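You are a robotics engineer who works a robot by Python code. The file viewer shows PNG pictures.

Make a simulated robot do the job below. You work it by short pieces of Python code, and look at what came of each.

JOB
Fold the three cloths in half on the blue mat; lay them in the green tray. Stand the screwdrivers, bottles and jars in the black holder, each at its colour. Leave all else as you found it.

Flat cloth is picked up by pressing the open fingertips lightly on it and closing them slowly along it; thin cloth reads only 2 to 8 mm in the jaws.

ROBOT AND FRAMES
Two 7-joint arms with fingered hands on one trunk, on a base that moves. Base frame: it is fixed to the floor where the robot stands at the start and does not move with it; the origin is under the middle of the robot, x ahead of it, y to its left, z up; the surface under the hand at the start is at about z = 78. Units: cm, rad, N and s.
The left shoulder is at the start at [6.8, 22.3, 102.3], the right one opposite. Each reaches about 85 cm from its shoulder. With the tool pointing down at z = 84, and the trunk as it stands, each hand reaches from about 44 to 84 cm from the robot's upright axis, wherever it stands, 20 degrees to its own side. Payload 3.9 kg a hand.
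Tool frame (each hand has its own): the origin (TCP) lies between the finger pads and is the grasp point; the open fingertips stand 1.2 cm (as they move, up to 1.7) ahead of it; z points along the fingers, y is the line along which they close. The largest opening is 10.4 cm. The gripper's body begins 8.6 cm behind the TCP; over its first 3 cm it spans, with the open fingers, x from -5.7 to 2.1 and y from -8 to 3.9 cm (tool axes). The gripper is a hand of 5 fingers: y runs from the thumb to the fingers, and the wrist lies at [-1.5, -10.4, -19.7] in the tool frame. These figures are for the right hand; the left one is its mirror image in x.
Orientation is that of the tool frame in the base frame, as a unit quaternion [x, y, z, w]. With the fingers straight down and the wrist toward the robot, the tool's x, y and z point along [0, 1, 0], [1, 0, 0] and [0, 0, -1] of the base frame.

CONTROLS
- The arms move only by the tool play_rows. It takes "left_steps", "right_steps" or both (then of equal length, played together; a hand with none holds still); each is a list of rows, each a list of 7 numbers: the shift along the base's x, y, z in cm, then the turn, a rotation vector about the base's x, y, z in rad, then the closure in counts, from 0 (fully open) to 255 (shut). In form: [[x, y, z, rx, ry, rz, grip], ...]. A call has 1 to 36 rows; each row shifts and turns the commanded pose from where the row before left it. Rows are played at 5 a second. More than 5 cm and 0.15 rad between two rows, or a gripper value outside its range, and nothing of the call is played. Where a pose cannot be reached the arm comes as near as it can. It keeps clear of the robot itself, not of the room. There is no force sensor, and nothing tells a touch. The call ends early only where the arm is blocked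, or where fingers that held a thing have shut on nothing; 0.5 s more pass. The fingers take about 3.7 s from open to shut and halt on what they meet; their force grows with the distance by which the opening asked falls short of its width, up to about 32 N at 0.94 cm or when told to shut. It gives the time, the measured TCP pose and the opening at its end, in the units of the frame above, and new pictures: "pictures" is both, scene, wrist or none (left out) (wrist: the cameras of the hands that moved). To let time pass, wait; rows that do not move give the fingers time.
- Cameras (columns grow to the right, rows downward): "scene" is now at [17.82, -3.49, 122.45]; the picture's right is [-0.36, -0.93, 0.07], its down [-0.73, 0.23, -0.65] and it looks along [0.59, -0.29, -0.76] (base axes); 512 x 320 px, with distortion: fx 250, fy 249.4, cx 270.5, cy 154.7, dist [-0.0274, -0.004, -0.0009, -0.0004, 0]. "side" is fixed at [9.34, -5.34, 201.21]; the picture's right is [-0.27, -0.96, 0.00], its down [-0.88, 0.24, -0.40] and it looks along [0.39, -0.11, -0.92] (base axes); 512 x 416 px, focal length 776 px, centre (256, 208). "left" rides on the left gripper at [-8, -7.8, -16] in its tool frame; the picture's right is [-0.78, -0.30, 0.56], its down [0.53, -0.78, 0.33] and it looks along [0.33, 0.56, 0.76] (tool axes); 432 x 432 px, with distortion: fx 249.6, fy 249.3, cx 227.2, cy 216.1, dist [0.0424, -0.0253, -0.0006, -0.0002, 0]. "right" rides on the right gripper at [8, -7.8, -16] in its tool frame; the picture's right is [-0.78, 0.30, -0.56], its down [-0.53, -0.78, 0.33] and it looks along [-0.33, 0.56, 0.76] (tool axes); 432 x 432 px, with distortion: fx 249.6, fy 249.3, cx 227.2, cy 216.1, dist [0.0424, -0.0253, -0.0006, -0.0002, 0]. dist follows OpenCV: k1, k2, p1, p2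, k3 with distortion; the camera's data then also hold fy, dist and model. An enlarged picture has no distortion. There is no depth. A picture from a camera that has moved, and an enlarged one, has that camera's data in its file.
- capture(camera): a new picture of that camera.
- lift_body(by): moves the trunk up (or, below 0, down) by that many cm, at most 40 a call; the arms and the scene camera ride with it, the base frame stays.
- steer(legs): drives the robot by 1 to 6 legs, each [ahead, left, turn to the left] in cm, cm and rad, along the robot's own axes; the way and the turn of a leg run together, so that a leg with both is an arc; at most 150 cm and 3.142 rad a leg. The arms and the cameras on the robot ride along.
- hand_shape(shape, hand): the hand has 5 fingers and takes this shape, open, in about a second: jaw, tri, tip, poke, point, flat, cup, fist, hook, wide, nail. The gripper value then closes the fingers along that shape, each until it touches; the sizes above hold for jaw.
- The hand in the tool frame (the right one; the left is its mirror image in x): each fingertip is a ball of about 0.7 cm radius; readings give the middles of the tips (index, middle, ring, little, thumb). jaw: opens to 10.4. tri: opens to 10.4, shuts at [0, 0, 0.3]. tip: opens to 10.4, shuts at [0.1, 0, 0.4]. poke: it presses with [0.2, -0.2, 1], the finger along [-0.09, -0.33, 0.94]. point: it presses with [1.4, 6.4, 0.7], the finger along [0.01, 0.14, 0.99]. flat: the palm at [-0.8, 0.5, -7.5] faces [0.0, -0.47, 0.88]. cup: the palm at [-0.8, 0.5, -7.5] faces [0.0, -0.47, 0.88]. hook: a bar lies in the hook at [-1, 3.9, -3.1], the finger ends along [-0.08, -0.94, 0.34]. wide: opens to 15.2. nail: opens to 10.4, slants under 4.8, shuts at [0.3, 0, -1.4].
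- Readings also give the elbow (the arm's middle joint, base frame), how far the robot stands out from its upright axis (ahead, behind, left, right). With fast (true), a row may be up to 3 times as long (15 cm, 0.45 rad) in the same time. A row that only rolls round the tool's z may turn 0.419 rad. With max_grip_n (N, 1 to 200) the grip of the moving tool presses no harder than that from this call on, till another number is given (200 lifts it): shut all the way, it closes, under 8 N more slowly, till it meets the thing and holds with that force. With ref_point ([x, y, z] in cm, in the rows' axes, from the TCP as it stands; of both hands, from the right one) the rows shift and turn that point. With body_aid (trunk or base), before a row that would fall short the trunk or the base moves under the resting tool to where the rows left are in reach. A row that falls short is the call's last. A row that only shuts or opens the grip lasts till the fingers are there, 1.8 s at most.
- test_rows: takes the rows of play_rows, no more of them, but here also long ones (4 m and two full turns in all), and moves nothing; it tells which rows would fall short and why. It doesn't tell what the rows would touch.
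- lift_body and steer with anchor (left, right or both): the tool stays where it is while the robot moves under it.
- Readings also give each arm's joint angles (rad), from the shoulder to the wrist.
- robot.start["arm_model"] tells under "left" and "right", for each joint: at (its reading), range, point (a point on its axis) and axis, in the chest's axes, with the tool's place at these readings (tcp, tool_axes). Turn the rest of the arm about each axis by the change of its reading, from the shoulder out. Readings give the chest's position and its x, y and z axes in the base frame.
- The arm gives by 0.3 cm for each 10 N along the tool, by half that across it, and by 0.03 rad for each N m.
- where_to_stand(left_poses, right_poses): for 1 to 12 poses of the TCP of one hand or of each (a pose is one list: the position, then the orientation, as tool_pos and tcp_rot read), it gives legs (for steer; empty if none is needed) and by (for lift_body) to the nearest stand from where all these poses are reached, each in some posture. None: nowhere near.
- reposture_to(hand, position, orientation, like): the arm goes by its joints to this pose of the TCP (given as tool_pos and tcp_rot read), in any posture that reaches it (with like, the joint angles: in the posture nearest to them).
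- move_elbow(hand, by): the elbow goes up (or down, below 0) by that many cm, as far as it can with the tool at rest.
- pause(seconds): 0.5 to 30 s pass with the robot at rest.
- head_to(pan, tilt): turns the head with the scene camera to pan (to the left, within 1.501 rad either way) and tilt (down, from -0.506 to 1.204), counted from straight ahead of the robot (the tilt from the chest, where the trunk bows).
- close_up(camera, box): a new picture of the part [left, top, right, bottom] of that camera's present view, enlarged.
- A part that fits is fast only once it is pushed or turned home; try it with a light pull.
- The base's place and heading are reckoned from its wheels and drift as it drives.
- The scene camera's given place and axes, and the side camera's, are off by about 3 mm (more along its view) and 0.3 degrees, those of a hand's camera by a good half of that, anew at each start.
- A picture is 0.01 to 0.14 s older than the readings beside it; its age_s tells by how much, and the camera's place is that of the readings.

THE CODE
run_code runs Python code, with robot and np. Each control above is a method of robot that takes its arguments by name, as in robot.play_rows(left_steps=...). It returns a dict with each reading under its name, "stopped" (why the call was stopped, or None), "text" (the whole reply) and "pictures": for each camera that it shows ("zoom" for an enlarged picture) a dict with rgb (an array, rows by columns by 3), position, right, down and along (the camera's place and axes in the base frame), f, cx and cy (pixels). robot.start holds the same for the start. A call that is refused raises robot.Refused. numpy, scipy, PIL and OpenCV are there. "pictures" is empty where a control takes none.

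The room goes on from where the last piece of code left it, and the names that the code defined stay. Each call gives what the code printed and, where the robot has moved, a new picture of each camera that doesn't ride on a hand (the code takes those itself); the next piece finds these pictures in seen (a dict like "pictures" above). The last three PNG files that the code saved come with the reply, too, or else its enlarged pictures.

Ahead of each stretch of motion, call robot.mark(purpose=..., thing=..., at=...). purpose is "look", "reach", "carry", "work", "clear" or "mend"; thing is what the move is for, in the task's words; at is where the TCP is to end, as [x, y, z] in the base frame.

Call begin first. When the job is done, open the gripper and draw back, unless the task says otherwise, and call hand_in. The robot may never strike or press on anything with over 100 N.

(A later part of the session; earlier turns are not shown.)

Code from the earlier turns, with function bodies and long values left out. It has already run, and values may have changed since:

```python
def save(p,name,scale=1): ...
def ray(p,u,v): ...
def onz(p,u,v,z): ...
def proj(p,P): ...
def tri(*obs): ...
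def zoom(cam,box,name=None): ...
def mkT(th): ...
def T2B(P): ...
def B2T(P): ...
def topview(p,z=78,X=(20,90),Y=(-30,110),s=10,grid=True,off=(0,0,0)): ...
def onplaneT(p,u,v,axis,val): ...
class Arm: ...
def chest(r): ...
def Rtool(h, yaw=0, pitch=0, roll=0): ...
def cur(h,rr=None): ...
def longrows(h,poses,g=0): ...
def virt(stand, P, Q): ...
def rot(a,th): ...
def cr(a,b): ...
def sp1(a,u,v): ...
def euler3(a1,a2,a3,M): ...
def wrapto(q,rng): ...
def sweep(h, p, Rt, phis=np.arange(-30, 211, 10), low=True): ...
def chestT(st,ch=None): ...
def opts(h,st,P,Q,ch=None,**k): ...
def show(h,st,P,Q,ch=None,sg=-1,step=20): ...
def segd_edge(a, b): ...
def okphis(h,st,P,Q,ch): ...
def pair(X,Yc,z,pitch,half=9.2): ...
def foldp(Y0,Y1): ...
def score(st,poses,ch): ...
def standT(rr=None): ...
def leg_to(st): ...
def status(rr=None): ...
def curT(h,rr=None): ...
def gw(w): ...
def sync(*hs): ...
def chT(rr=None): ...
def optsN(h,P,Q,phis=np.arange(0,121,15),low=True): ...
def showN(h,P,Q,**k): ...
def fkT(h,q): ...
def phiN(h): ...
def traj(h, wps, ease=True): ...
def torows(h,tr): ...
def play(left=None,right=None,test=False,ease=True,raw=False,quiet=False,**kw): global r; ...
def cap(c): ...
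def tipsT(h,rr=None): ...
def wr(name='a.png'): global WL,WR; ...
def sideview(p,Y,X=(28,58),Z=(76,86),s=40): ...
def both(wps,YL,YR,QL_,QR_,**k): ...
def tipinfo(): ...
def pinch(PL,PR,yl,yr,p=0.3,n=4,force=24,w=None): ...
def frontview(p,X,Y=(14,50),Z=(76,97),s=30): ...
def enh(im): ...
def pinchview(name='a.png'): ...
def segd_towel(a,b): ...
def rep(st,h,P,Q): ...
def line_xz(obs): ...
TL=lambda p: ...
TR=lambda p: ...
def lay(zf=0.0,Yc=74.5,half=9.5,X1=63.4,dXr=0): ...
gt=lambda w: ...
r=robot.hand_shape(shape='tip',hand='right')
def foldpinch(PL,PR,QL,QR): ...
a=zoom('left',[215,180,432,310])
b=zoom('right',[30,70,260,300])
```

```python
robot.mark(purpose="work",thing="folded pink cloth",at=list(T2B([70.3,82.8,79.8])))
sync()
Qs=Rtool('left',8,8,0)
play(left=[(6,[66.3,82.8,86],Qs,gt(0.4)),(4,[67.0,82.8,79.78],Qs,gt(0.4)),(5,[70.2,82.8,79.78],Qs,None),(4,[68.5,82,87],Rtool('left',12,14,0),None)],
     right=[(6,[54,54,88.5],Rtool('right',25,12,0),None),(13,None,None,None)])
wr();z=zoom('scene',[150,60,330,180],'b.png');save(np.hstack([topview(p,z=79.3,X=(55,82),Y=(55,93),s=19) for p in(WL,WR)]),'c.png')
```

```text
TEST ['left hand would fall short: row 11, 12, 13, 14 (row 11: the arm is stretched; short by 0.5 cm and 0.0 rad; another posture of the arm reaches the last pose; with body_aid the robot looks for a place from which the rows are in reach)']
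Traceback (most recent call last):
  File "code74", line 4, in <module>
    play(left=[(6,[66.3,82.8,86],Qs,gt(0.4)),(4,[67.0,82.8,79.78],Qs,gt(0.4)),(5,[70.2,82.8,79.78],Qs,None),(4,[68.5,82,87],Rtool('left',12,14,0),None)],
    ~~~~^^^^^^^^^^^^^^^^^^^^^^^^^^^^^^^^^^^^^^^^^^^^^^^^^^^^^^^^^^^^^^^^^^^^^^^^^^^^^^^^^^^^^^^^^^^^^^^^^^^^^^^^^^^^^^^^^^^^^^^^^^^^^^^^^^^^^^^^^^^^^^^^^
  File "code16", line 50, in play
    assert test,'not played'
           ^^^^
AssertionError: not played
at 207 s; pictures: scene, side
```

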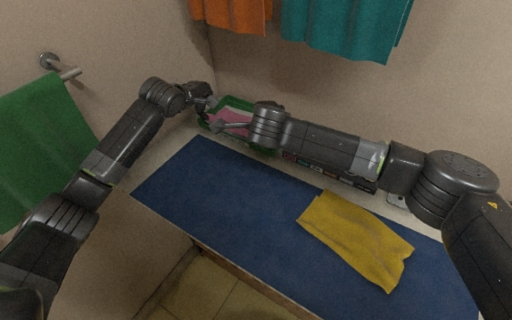

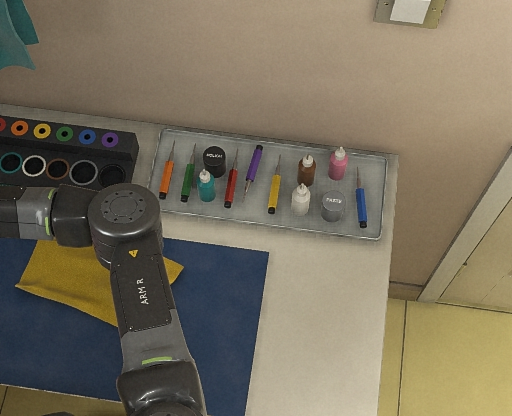

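```python
Qs=Rtool('left',25,22,0)
play(left=[(6,[66.6,82.3,86],Qs,gt(0.4)),(4,[67.3,82.3,79.92],Qs,gt(0.4)),(5,[70.3,82.3,79.92],Qs,None),(4,[67,81.5,87],Rtool('left',20,22,0),None)],
     right=[(6,[54,54,88.5],Rtool('right',30,12,0),None),(13,None,None,None)])
wr();z=zoom('scene',[150,60,330,180],'b.png');save(np.hstack([topview(p,z=79.3,X=(55,82),Y=(55,93),s=19) for p in(WL,WR)]),'c.png')
```

```text
left T [67.03 81.45 87.04] err [ 0.03 -0.05  0.04] rerr [0.2 0.2 0.3] w 0.4 elb [21. 72. 97.] phi 42
right T [54.   53.99 88.52] err [ 0.   -0.01  0.02] rerr [-0.2  0.   0.1] w 3.56 elb [ 49.  16. 104.] phi 78
at 211 s; pictures: scene, side, a.png, b.png, c.png
```

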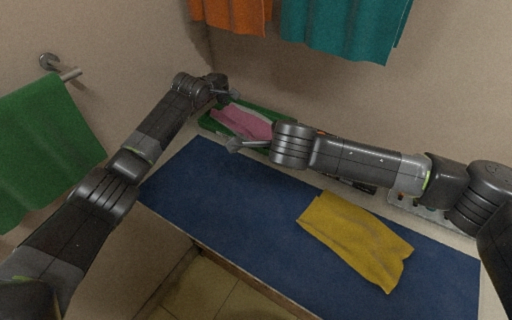

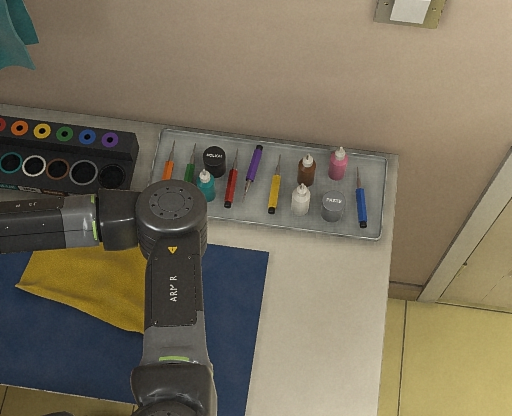

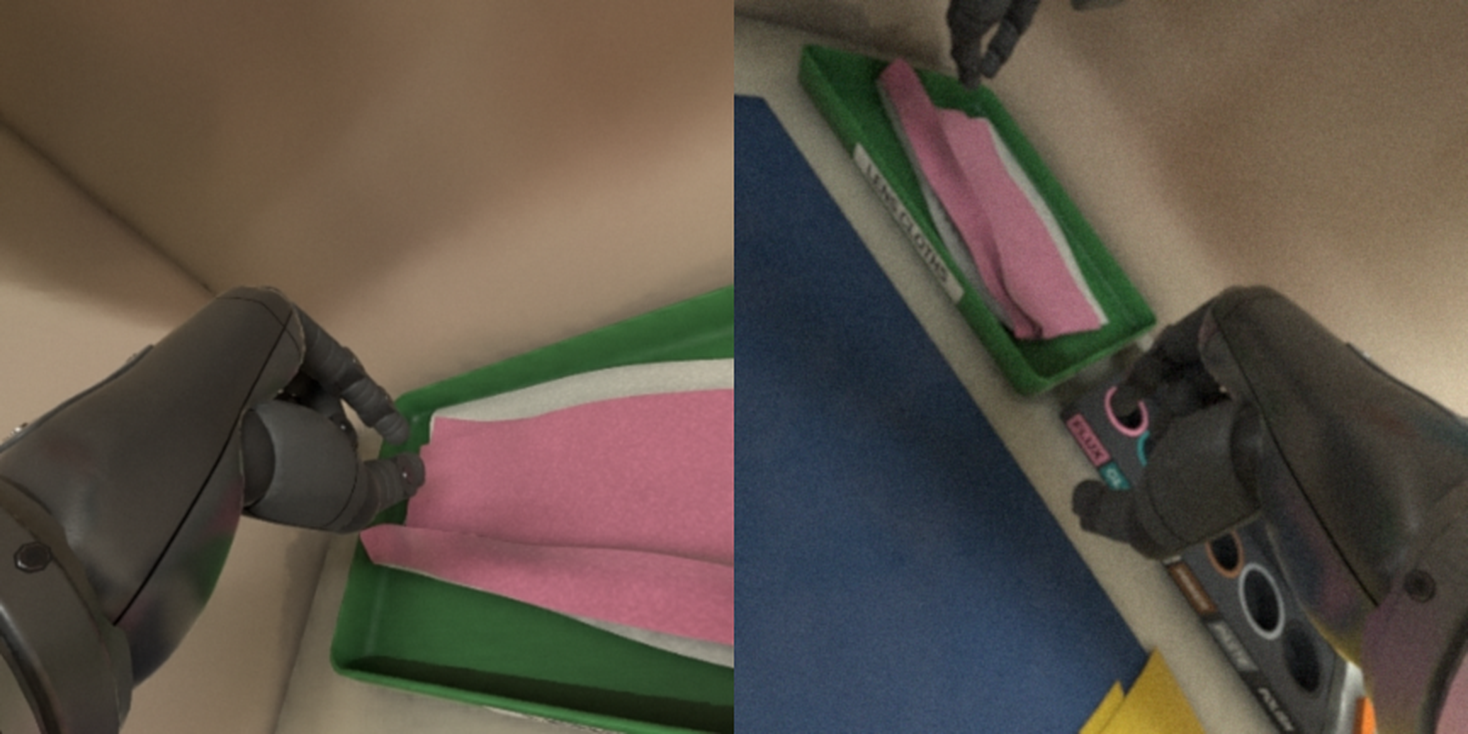

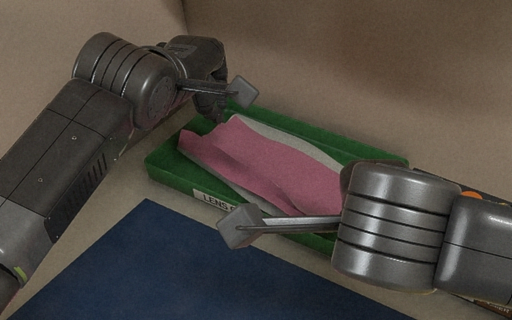

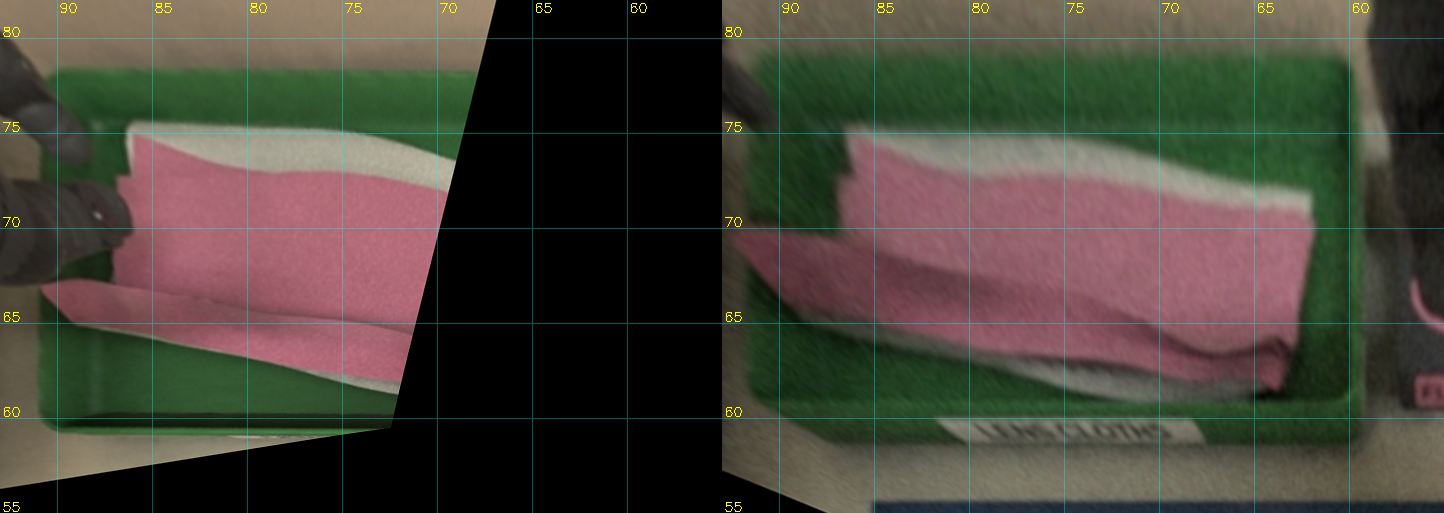

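```python
robot.mark(purpose="mend",thing="folded pink cloth",at=list(T2B([63,83,80.9])))
sync()
play(left=[(4,[69.0,83.0,82.0],Rtool('left',24,21,0),gt(0.4)),(7,[63.2,83.0,80.9],Rtool('left',18,10,0),None),(4,[62,81,87.5],Rtool('left',18,14,0),None)])
wr();z=zoom('scene',[150,60,330,180],'b.png');save(np.hstack([topview(p,z=79.3,X=(55,82),Y=(55,93),s=19) for p in(WL,WR)]),'c.png')
```

```text
left T [61.96 81.07 87.53] err [-0.04  0.07  0.03] rerr [-0.1 -0.  -0.1] w 0.4 elb [18. 74. 98.] phi 46
at 214 s; pictures: scene, side, a.png, b.png, c.png
```

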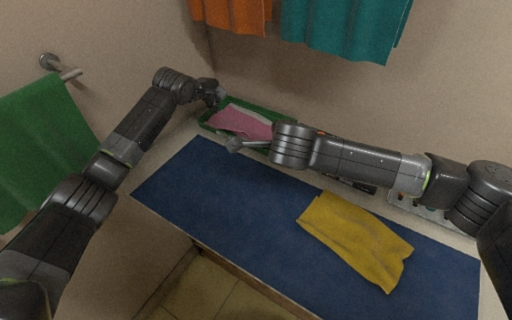

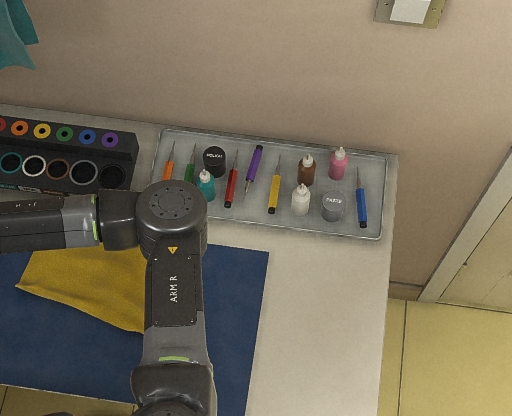

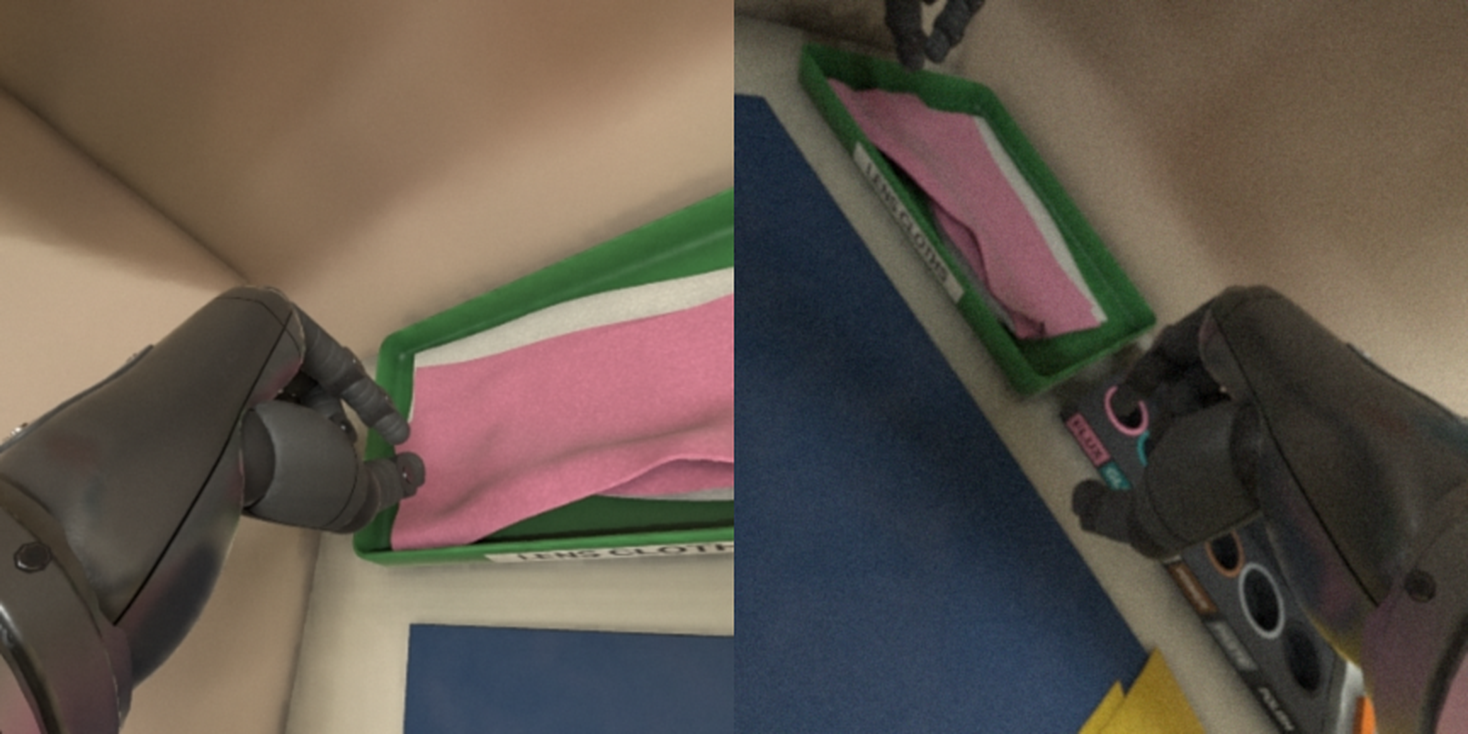

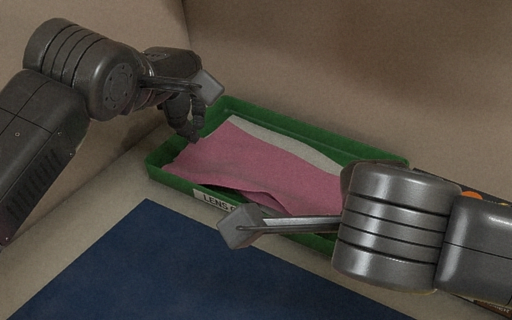

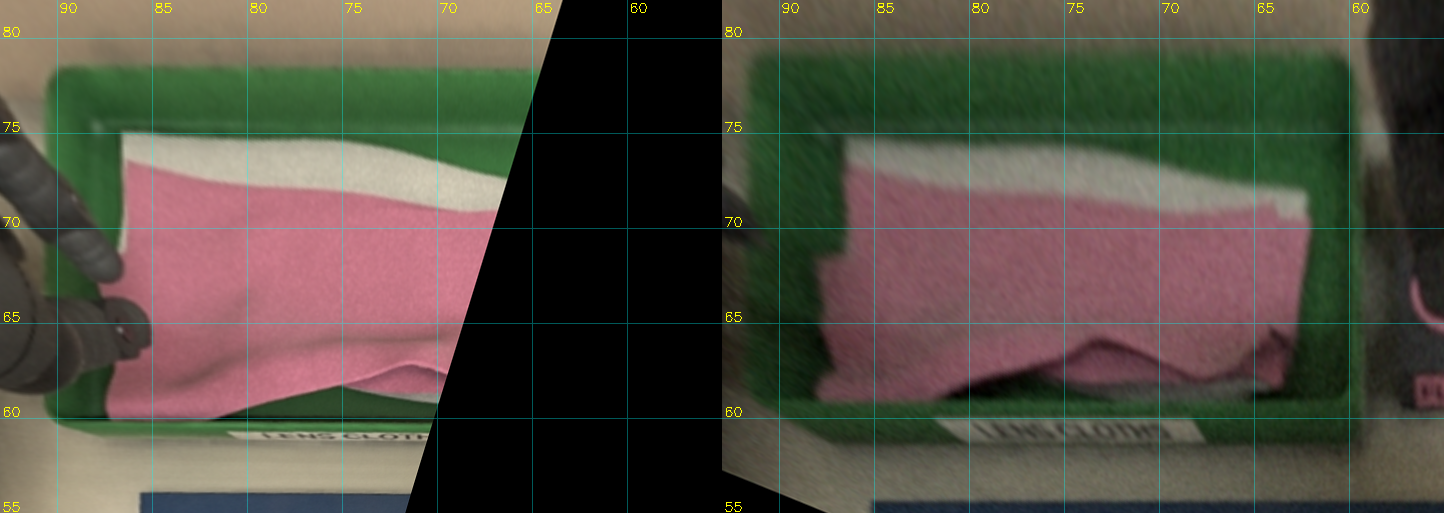

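```python
zr=zoom('right',[40,25,170,125]);zl=zoom('left',[215,195,365,335]);zs=zoom('scene',[197,95,257,140])
save(zr,'a.png',2.2);save(zs,'b.png',2.2)
save(np.vstack([np.hstack([topview(p,z=z_,X=(58,77),Y=(76,91),s=26) for p in(zl,zr,zs)]) for z_ in(79.3,80.3)]),'c.png')
```

```text
at 214 s; pictures: a.png, b.png, c.png
```

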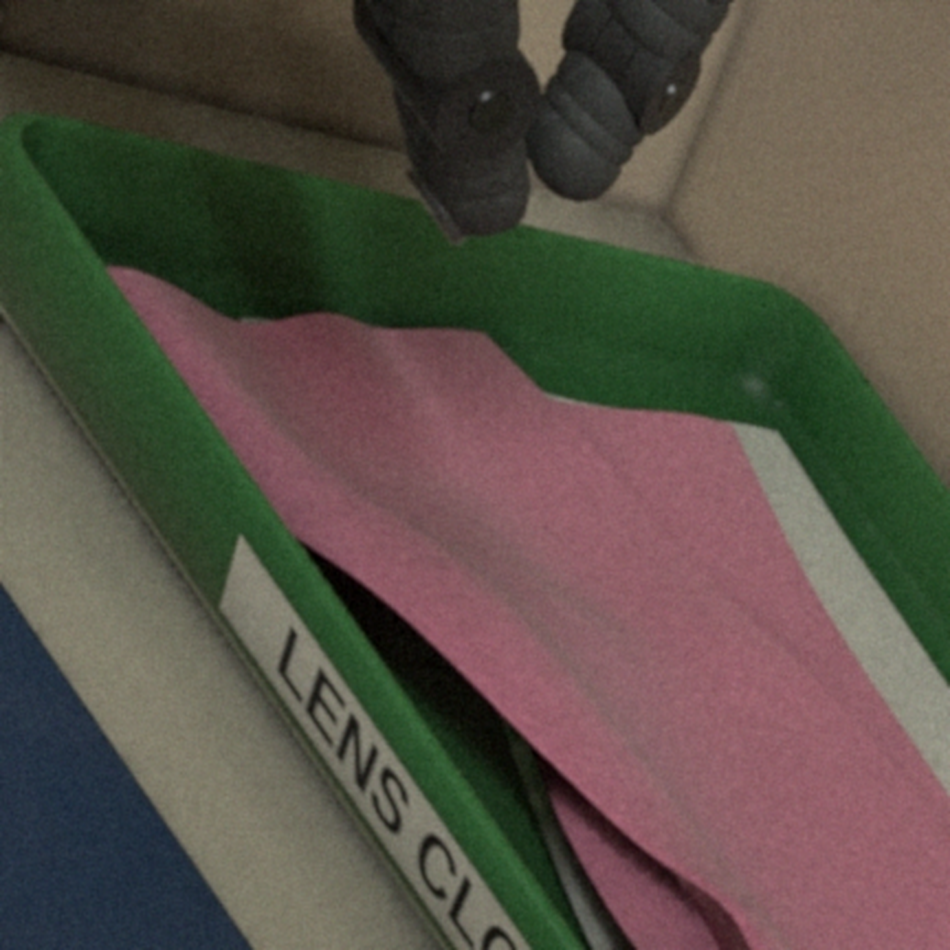

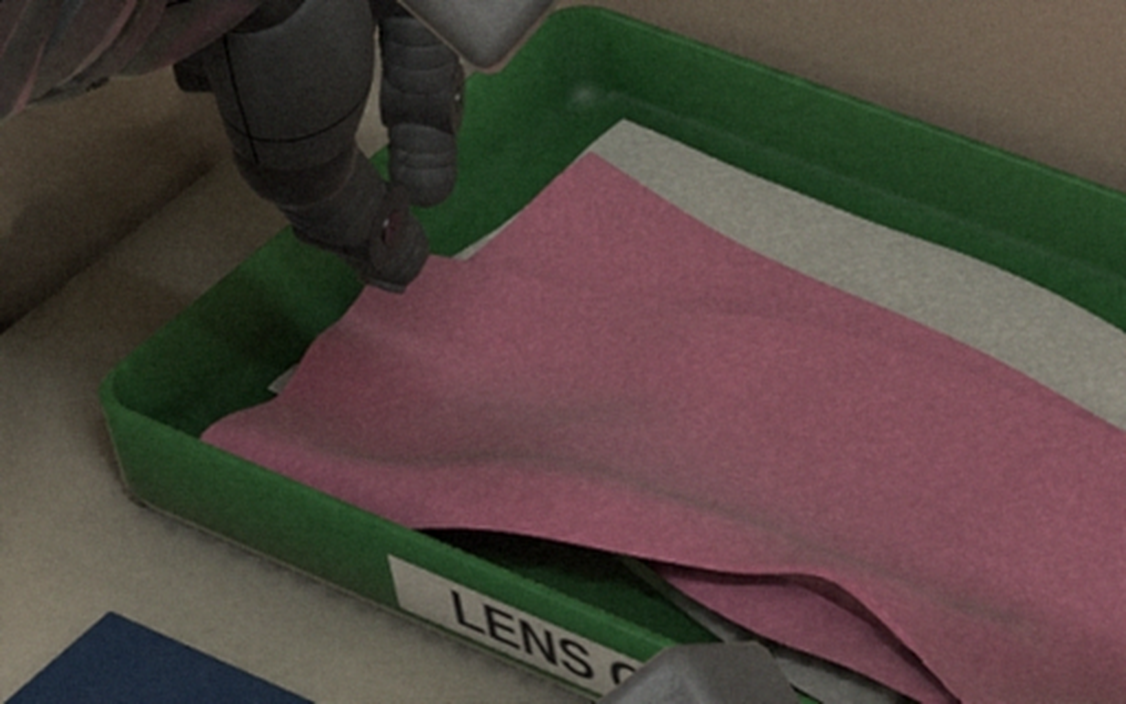

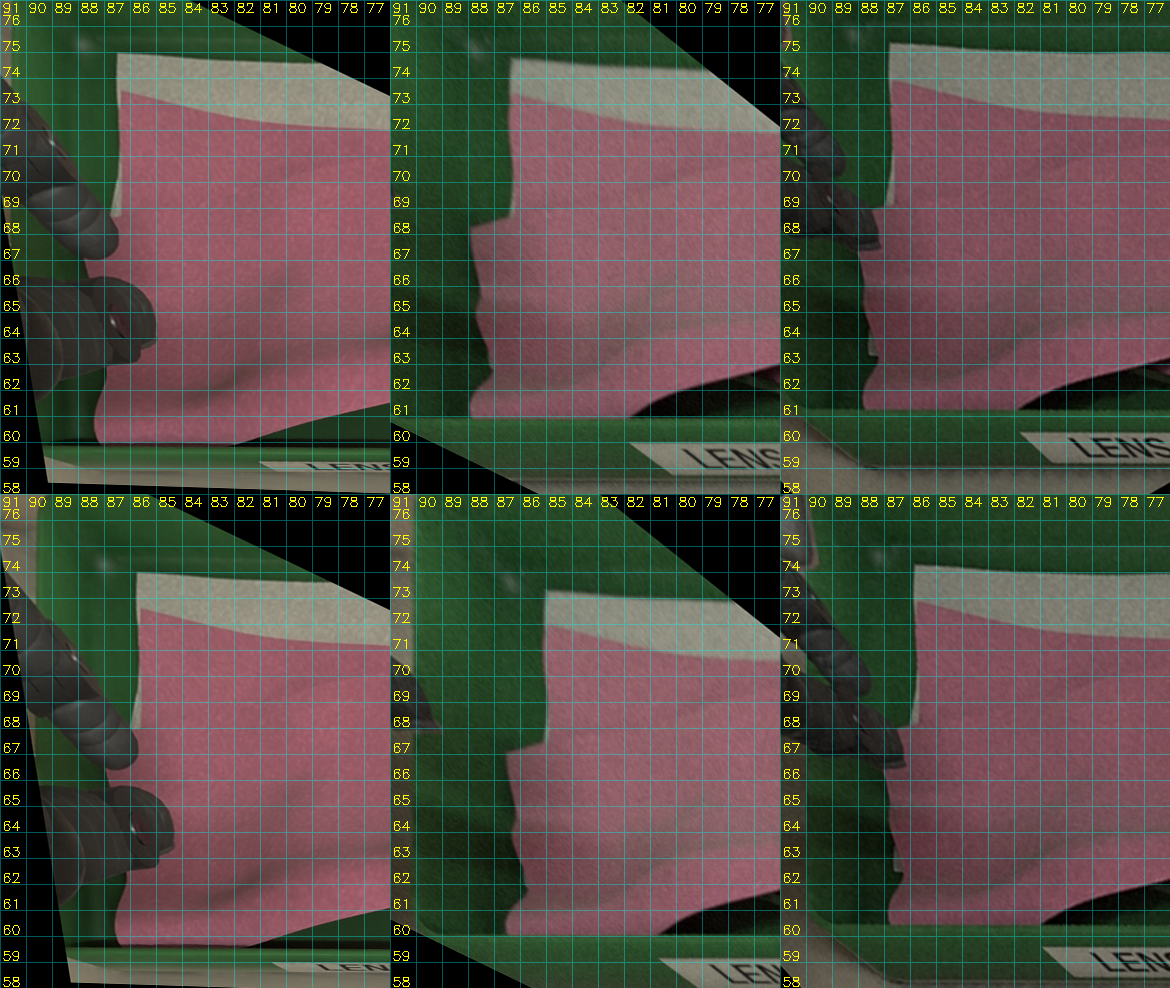

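```python
status()
import inspect
sc=cap('scene'); sd=cap('side')
save(sc,'sc.png',2); save(sd,'sd.png',2)
wr()
```

```text
t 214.3 stop None stand [ 6.74 28.79 21.84] chest [  6.    28.79 113.55]
left T [61.96 81.07 87.53] w 0.4 elb [18. 74. 98.] q [ 1.01  0.53 -0.62  1.22  0.61 -0.98  0.28]
right T [53.99 53.98 88.5 ] w 3.56 elb [ 49.  16. 104.] q [ 1.33  0.23 -1.45  1.72  0.44 -1.45  1.33]
at 214 s; pictures: sc.png, sd.png, a.png
```

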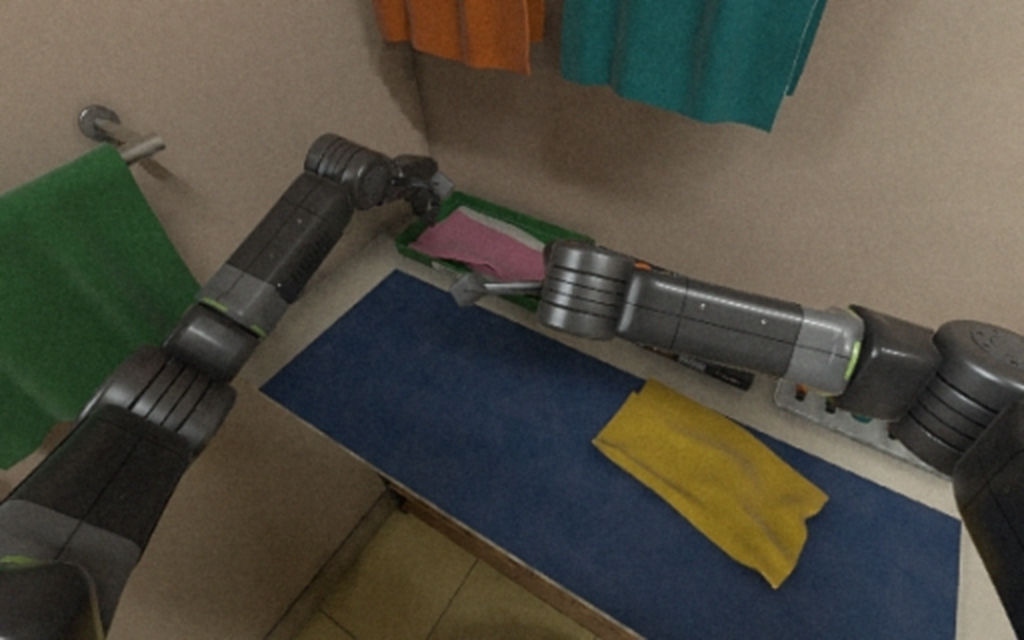

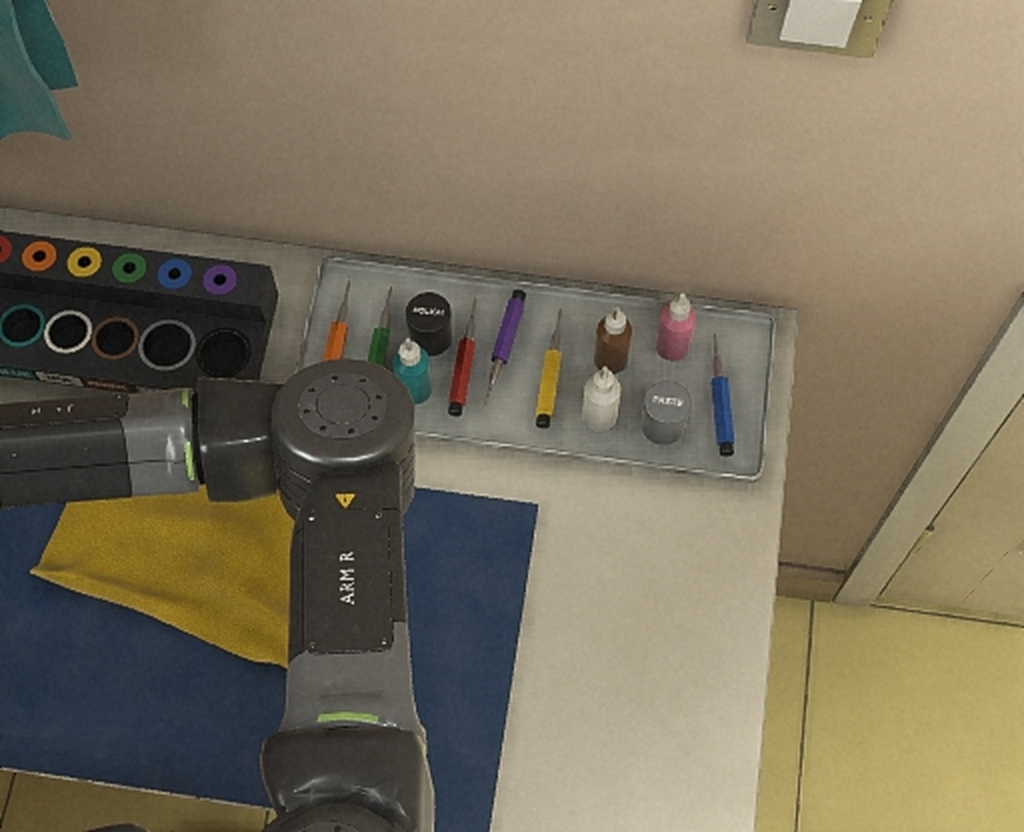

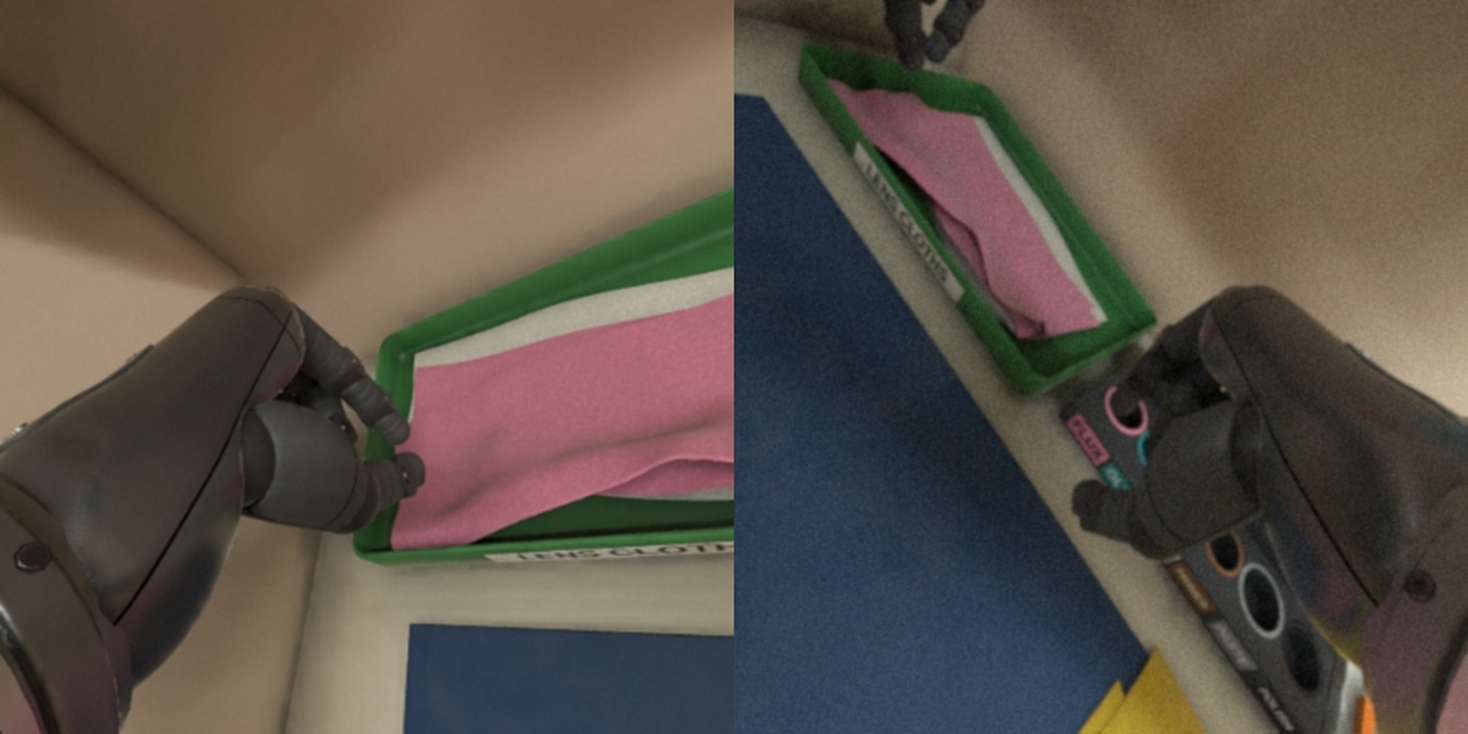

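```python
a=zoom('left',[200,170,432,370],'a.png')
b=zoom('right',[20,10,260,240],'b.png')
tv=topview(b,79.3,X=(56,80),Y=(56,93),s=30)
tv2=topview(a,79.3,X=(56,80),Y=(56,93),s=30)
from PIL import Image
Image.fromarray(np.vstack([tv,tv2])).save('c.png')
```

```text
at 214 s; pictures: a.png, b.png, c.png
```

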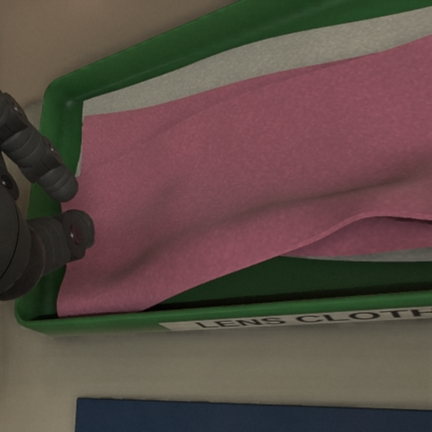

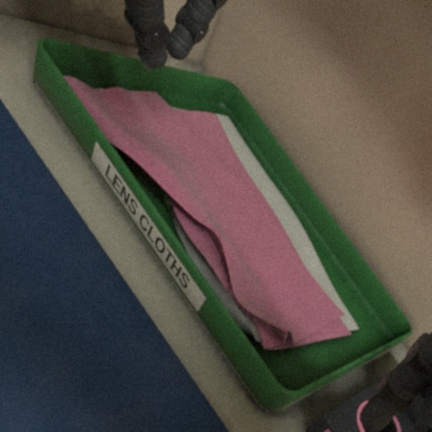

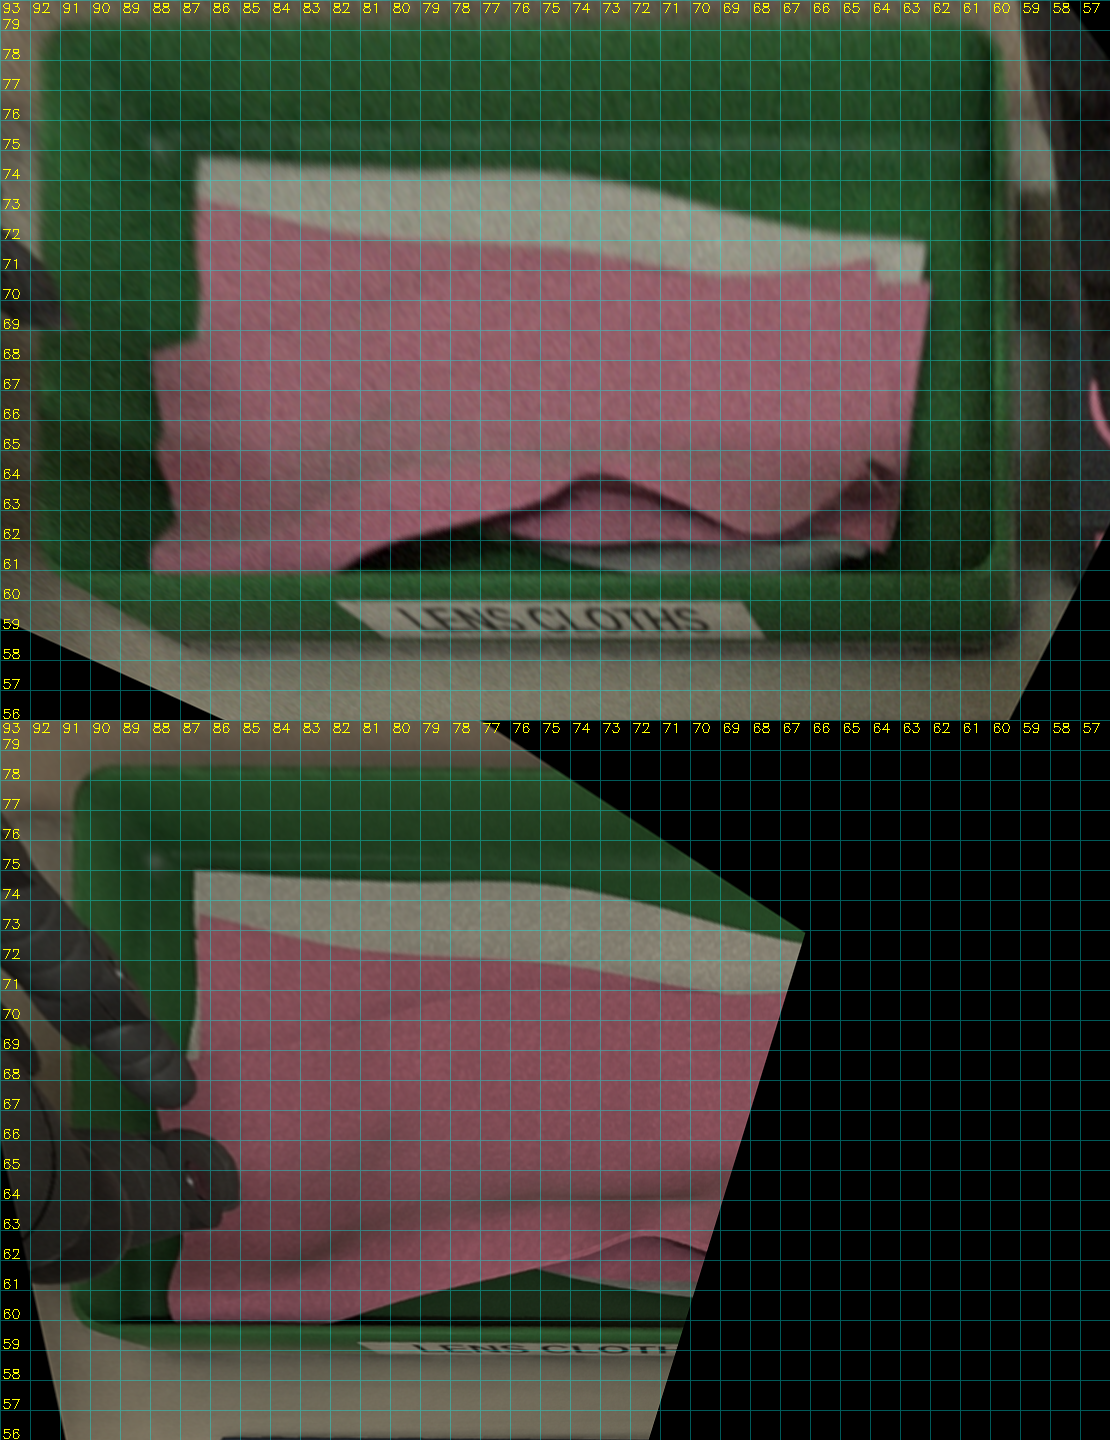

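```python
tipinfo()
tl=np.array(r['left_fingertips'])
for yaw,p in [(20,10),(20,14),(25,22)]:
    Q=Rtool('left',yaw,p,0)
    print(yaw,p,Q.apply(tl[[0,4]]).round(2))
    for P in ([65,84.6,80.7],[70,83.6,80.7]):
        rep((6.74,28.79,21.84),'left',P,Q)
```

```text
left [[-0.12, 0.83, 0.47], [0.86, -0.37, -4.67], [-0.06, -1.19, 0.35]] zb [86.57 91.27 86.1 ]
right [[0.02, 2.46, 0.36], [-0.96, -0.3, -4.68], [-0.03, -2.61, 0.34]] zb [87.96 92.32 86.83]
20 10 [[ 0.89  0.19 -0.32]
 [-1.02 -0.44 -0.55]]
  left [65, 84.6, 80.7] W [52. 81. 98.] d=61 [(30, '0.67', [24.0, 70.0, 98.0], '10'), (50, '0.67', [23.0, 72.0, 100.0], '9'), (70, '0.67', [23.0, 74.0, 103.0], '8')]
  left [70, 83.6, 80.7] W [57. 80. 98.] d=64 []
20 14 [[ 0.9   0.2  -0.26]
 [-0.98 -0.42 -0.63]]
  left [65, 84.6, 80.7] W [50. 81. 97.] d=60 [(30, '0.73', [22.0, 70.0, 96.0], '10'), (50, '0.76', [21.0, 72.0, 99.0], '9'), (70, '0.76', [21.0, 74.0, 102.0], '8')]
  left [70, 83.6, 80.7] W [55. 80. 97.] d=63 []
25 22 [[ 0.91  0.29 -0.12]
 [-0.86 -0.47 -0.77]]
  left [65, 84.6, 80.7] W [49. 79. 95.] d=58 [(30, '0.74', [20.0, 69.0, 93.0], '11'), (50, '0.87', [19.0, 73.0, 96.0], '9'), (70, '0.91', [19.0, 75.0, 100.0], '8')]
  left [70, 83.6, 80.7] W [54. 78. 95.] d=62 [(30, '0.53', [26.0, 67.0, 98.0], '14'), (50, '0.53', [25.0, 69.0, 100.0], '13'), (70, '0.53', [25.0, 70.0, 102.0], '12')]
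at 214 s; pictures: none, as the robot has not moved
```

```python
robot.mark(purpose="work",thing="pink cloth",at=list(T2B([69.9,83.9,80.85])))
Q=Rtool('left',25,22,0)
play(left=[(4,[64.6,84.7,82.6],Q,None),(3,[64.9,84.8,80.85],Q,None),(4,[67.2,84.4,80.85],Q,None)])
tipinfo()
a=zoom('left',[200,170,432,370]);b=zoom('right',[20,10,260,240])
save(np.hstack([a['rgb'],b['rgb']]),'a.png',1.7)
Image.fromarray(topview(b,79.3,X=(56,80),Y=(56,93),s=30)).save('c.png')
```

```text
left T [67.24 84.4  80.82] err [ 0.04  0.   -0.03] rerr [-0.2  0.  -0.3] w 0.4 elb [22. 70. 97.] phi 40
left [[-0.12, 0.83, 0.47], [0.86, -0.37, -4.67], [-0.06, -1.19, 0.35]] zb [79.99 84.31 79.25]
right [[0.02, 2.46, 0.36], [-0.96, -0.3, -4.68], [-0.03, -2.61, 0.34]] zb [87.96 92.32 86.83]
at 217 s; pictures: scene, side, a.png, c.png
```

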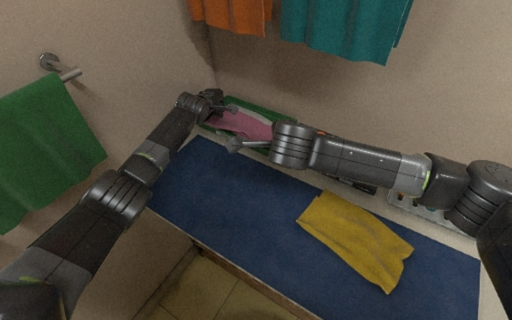

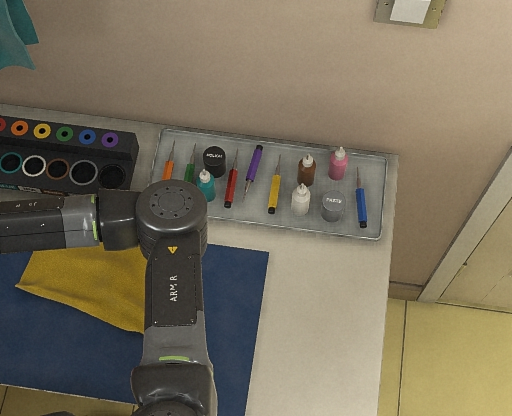

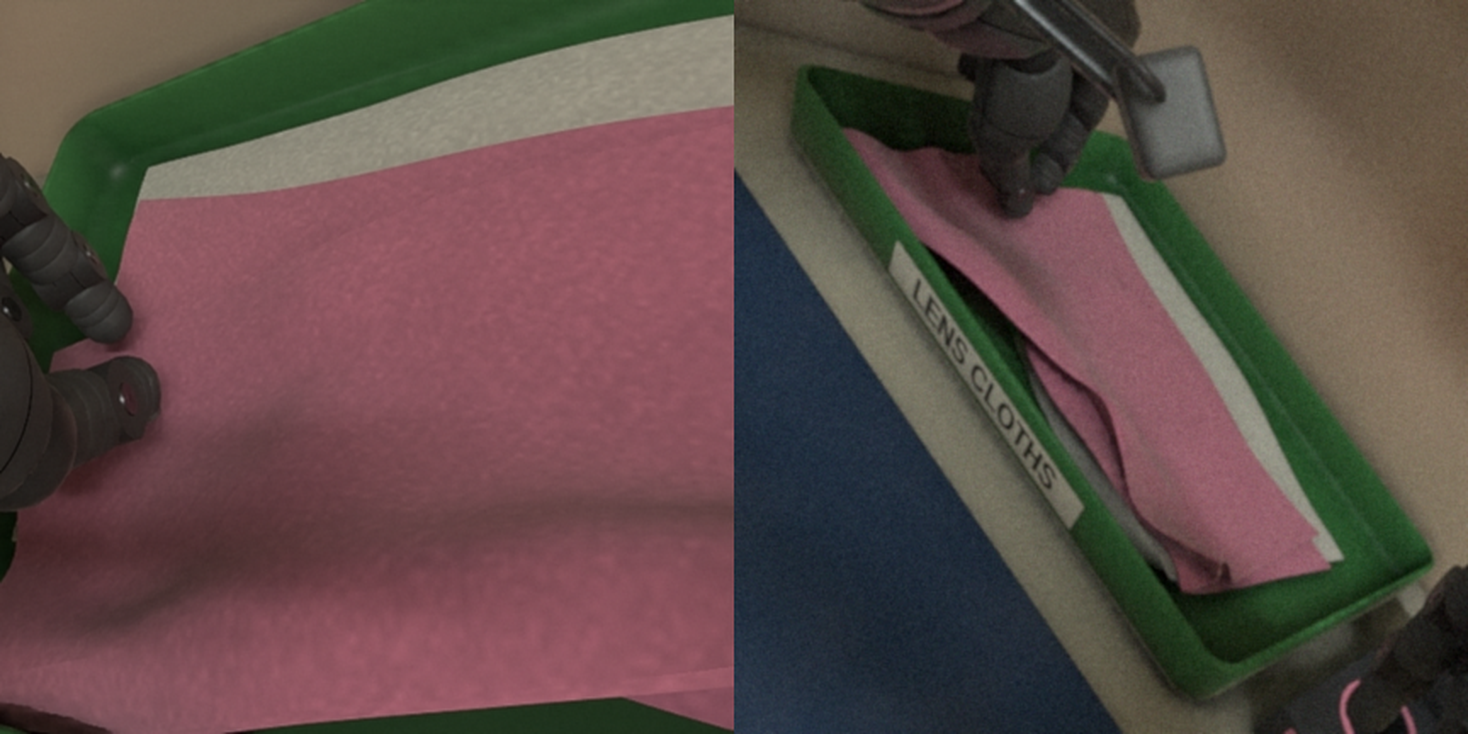

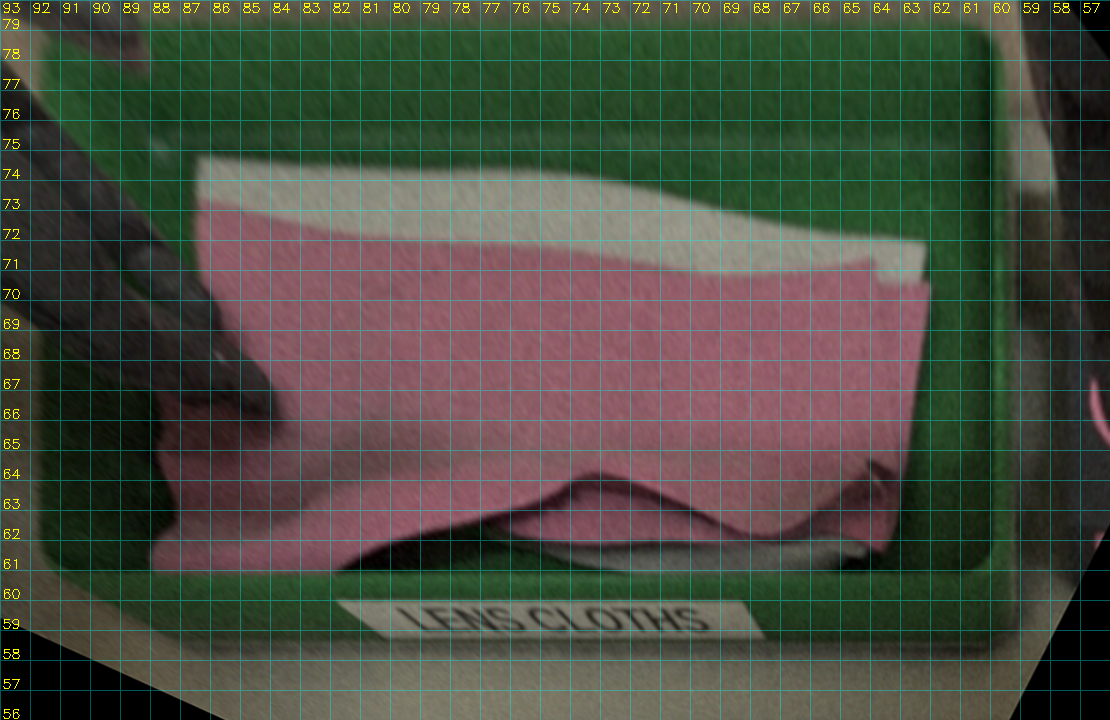

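```python
play(left=[(2,[67.2,84.4,80.5],Q,None),(4,[69.0,84.1,80.5],Q,None)])
tipinfo()
a=zoom('left',[200,170,432,370]);b=zoom('right',[20,10,260,240])
save(np.hstack([a['rgb'],b['rgb']]),'a.png',1.7)
Image.fromarray(np.vstack([topview(b,79.3,X=(56,80),Y=(56,93),s=30),topview(a,79.2,X=(56,80),Y=(56,93),s=30)])).save('c.png')
```

```text
left T [69.08 84.13 80.5 ] err [0.08 0.03 0.  ] rerr [-0.2  0.  -0.3] w 0.4 elb [24. 69. 98.] phi 40
left [[-0.12, 0.83, 0.47], [0.86, -0.37, -4.67], [-0.06, -1.19, 0.35]] zb [79.67 83.99 78.93]
right [[0.02, 2.46, 0.36], [-0.96, -0.3, -4.68], [-0.03, -2.61, 0.34]] zb [87.96 92.32 86.83]
at 218 s; pictures: scene, side, a.png, c.png
```

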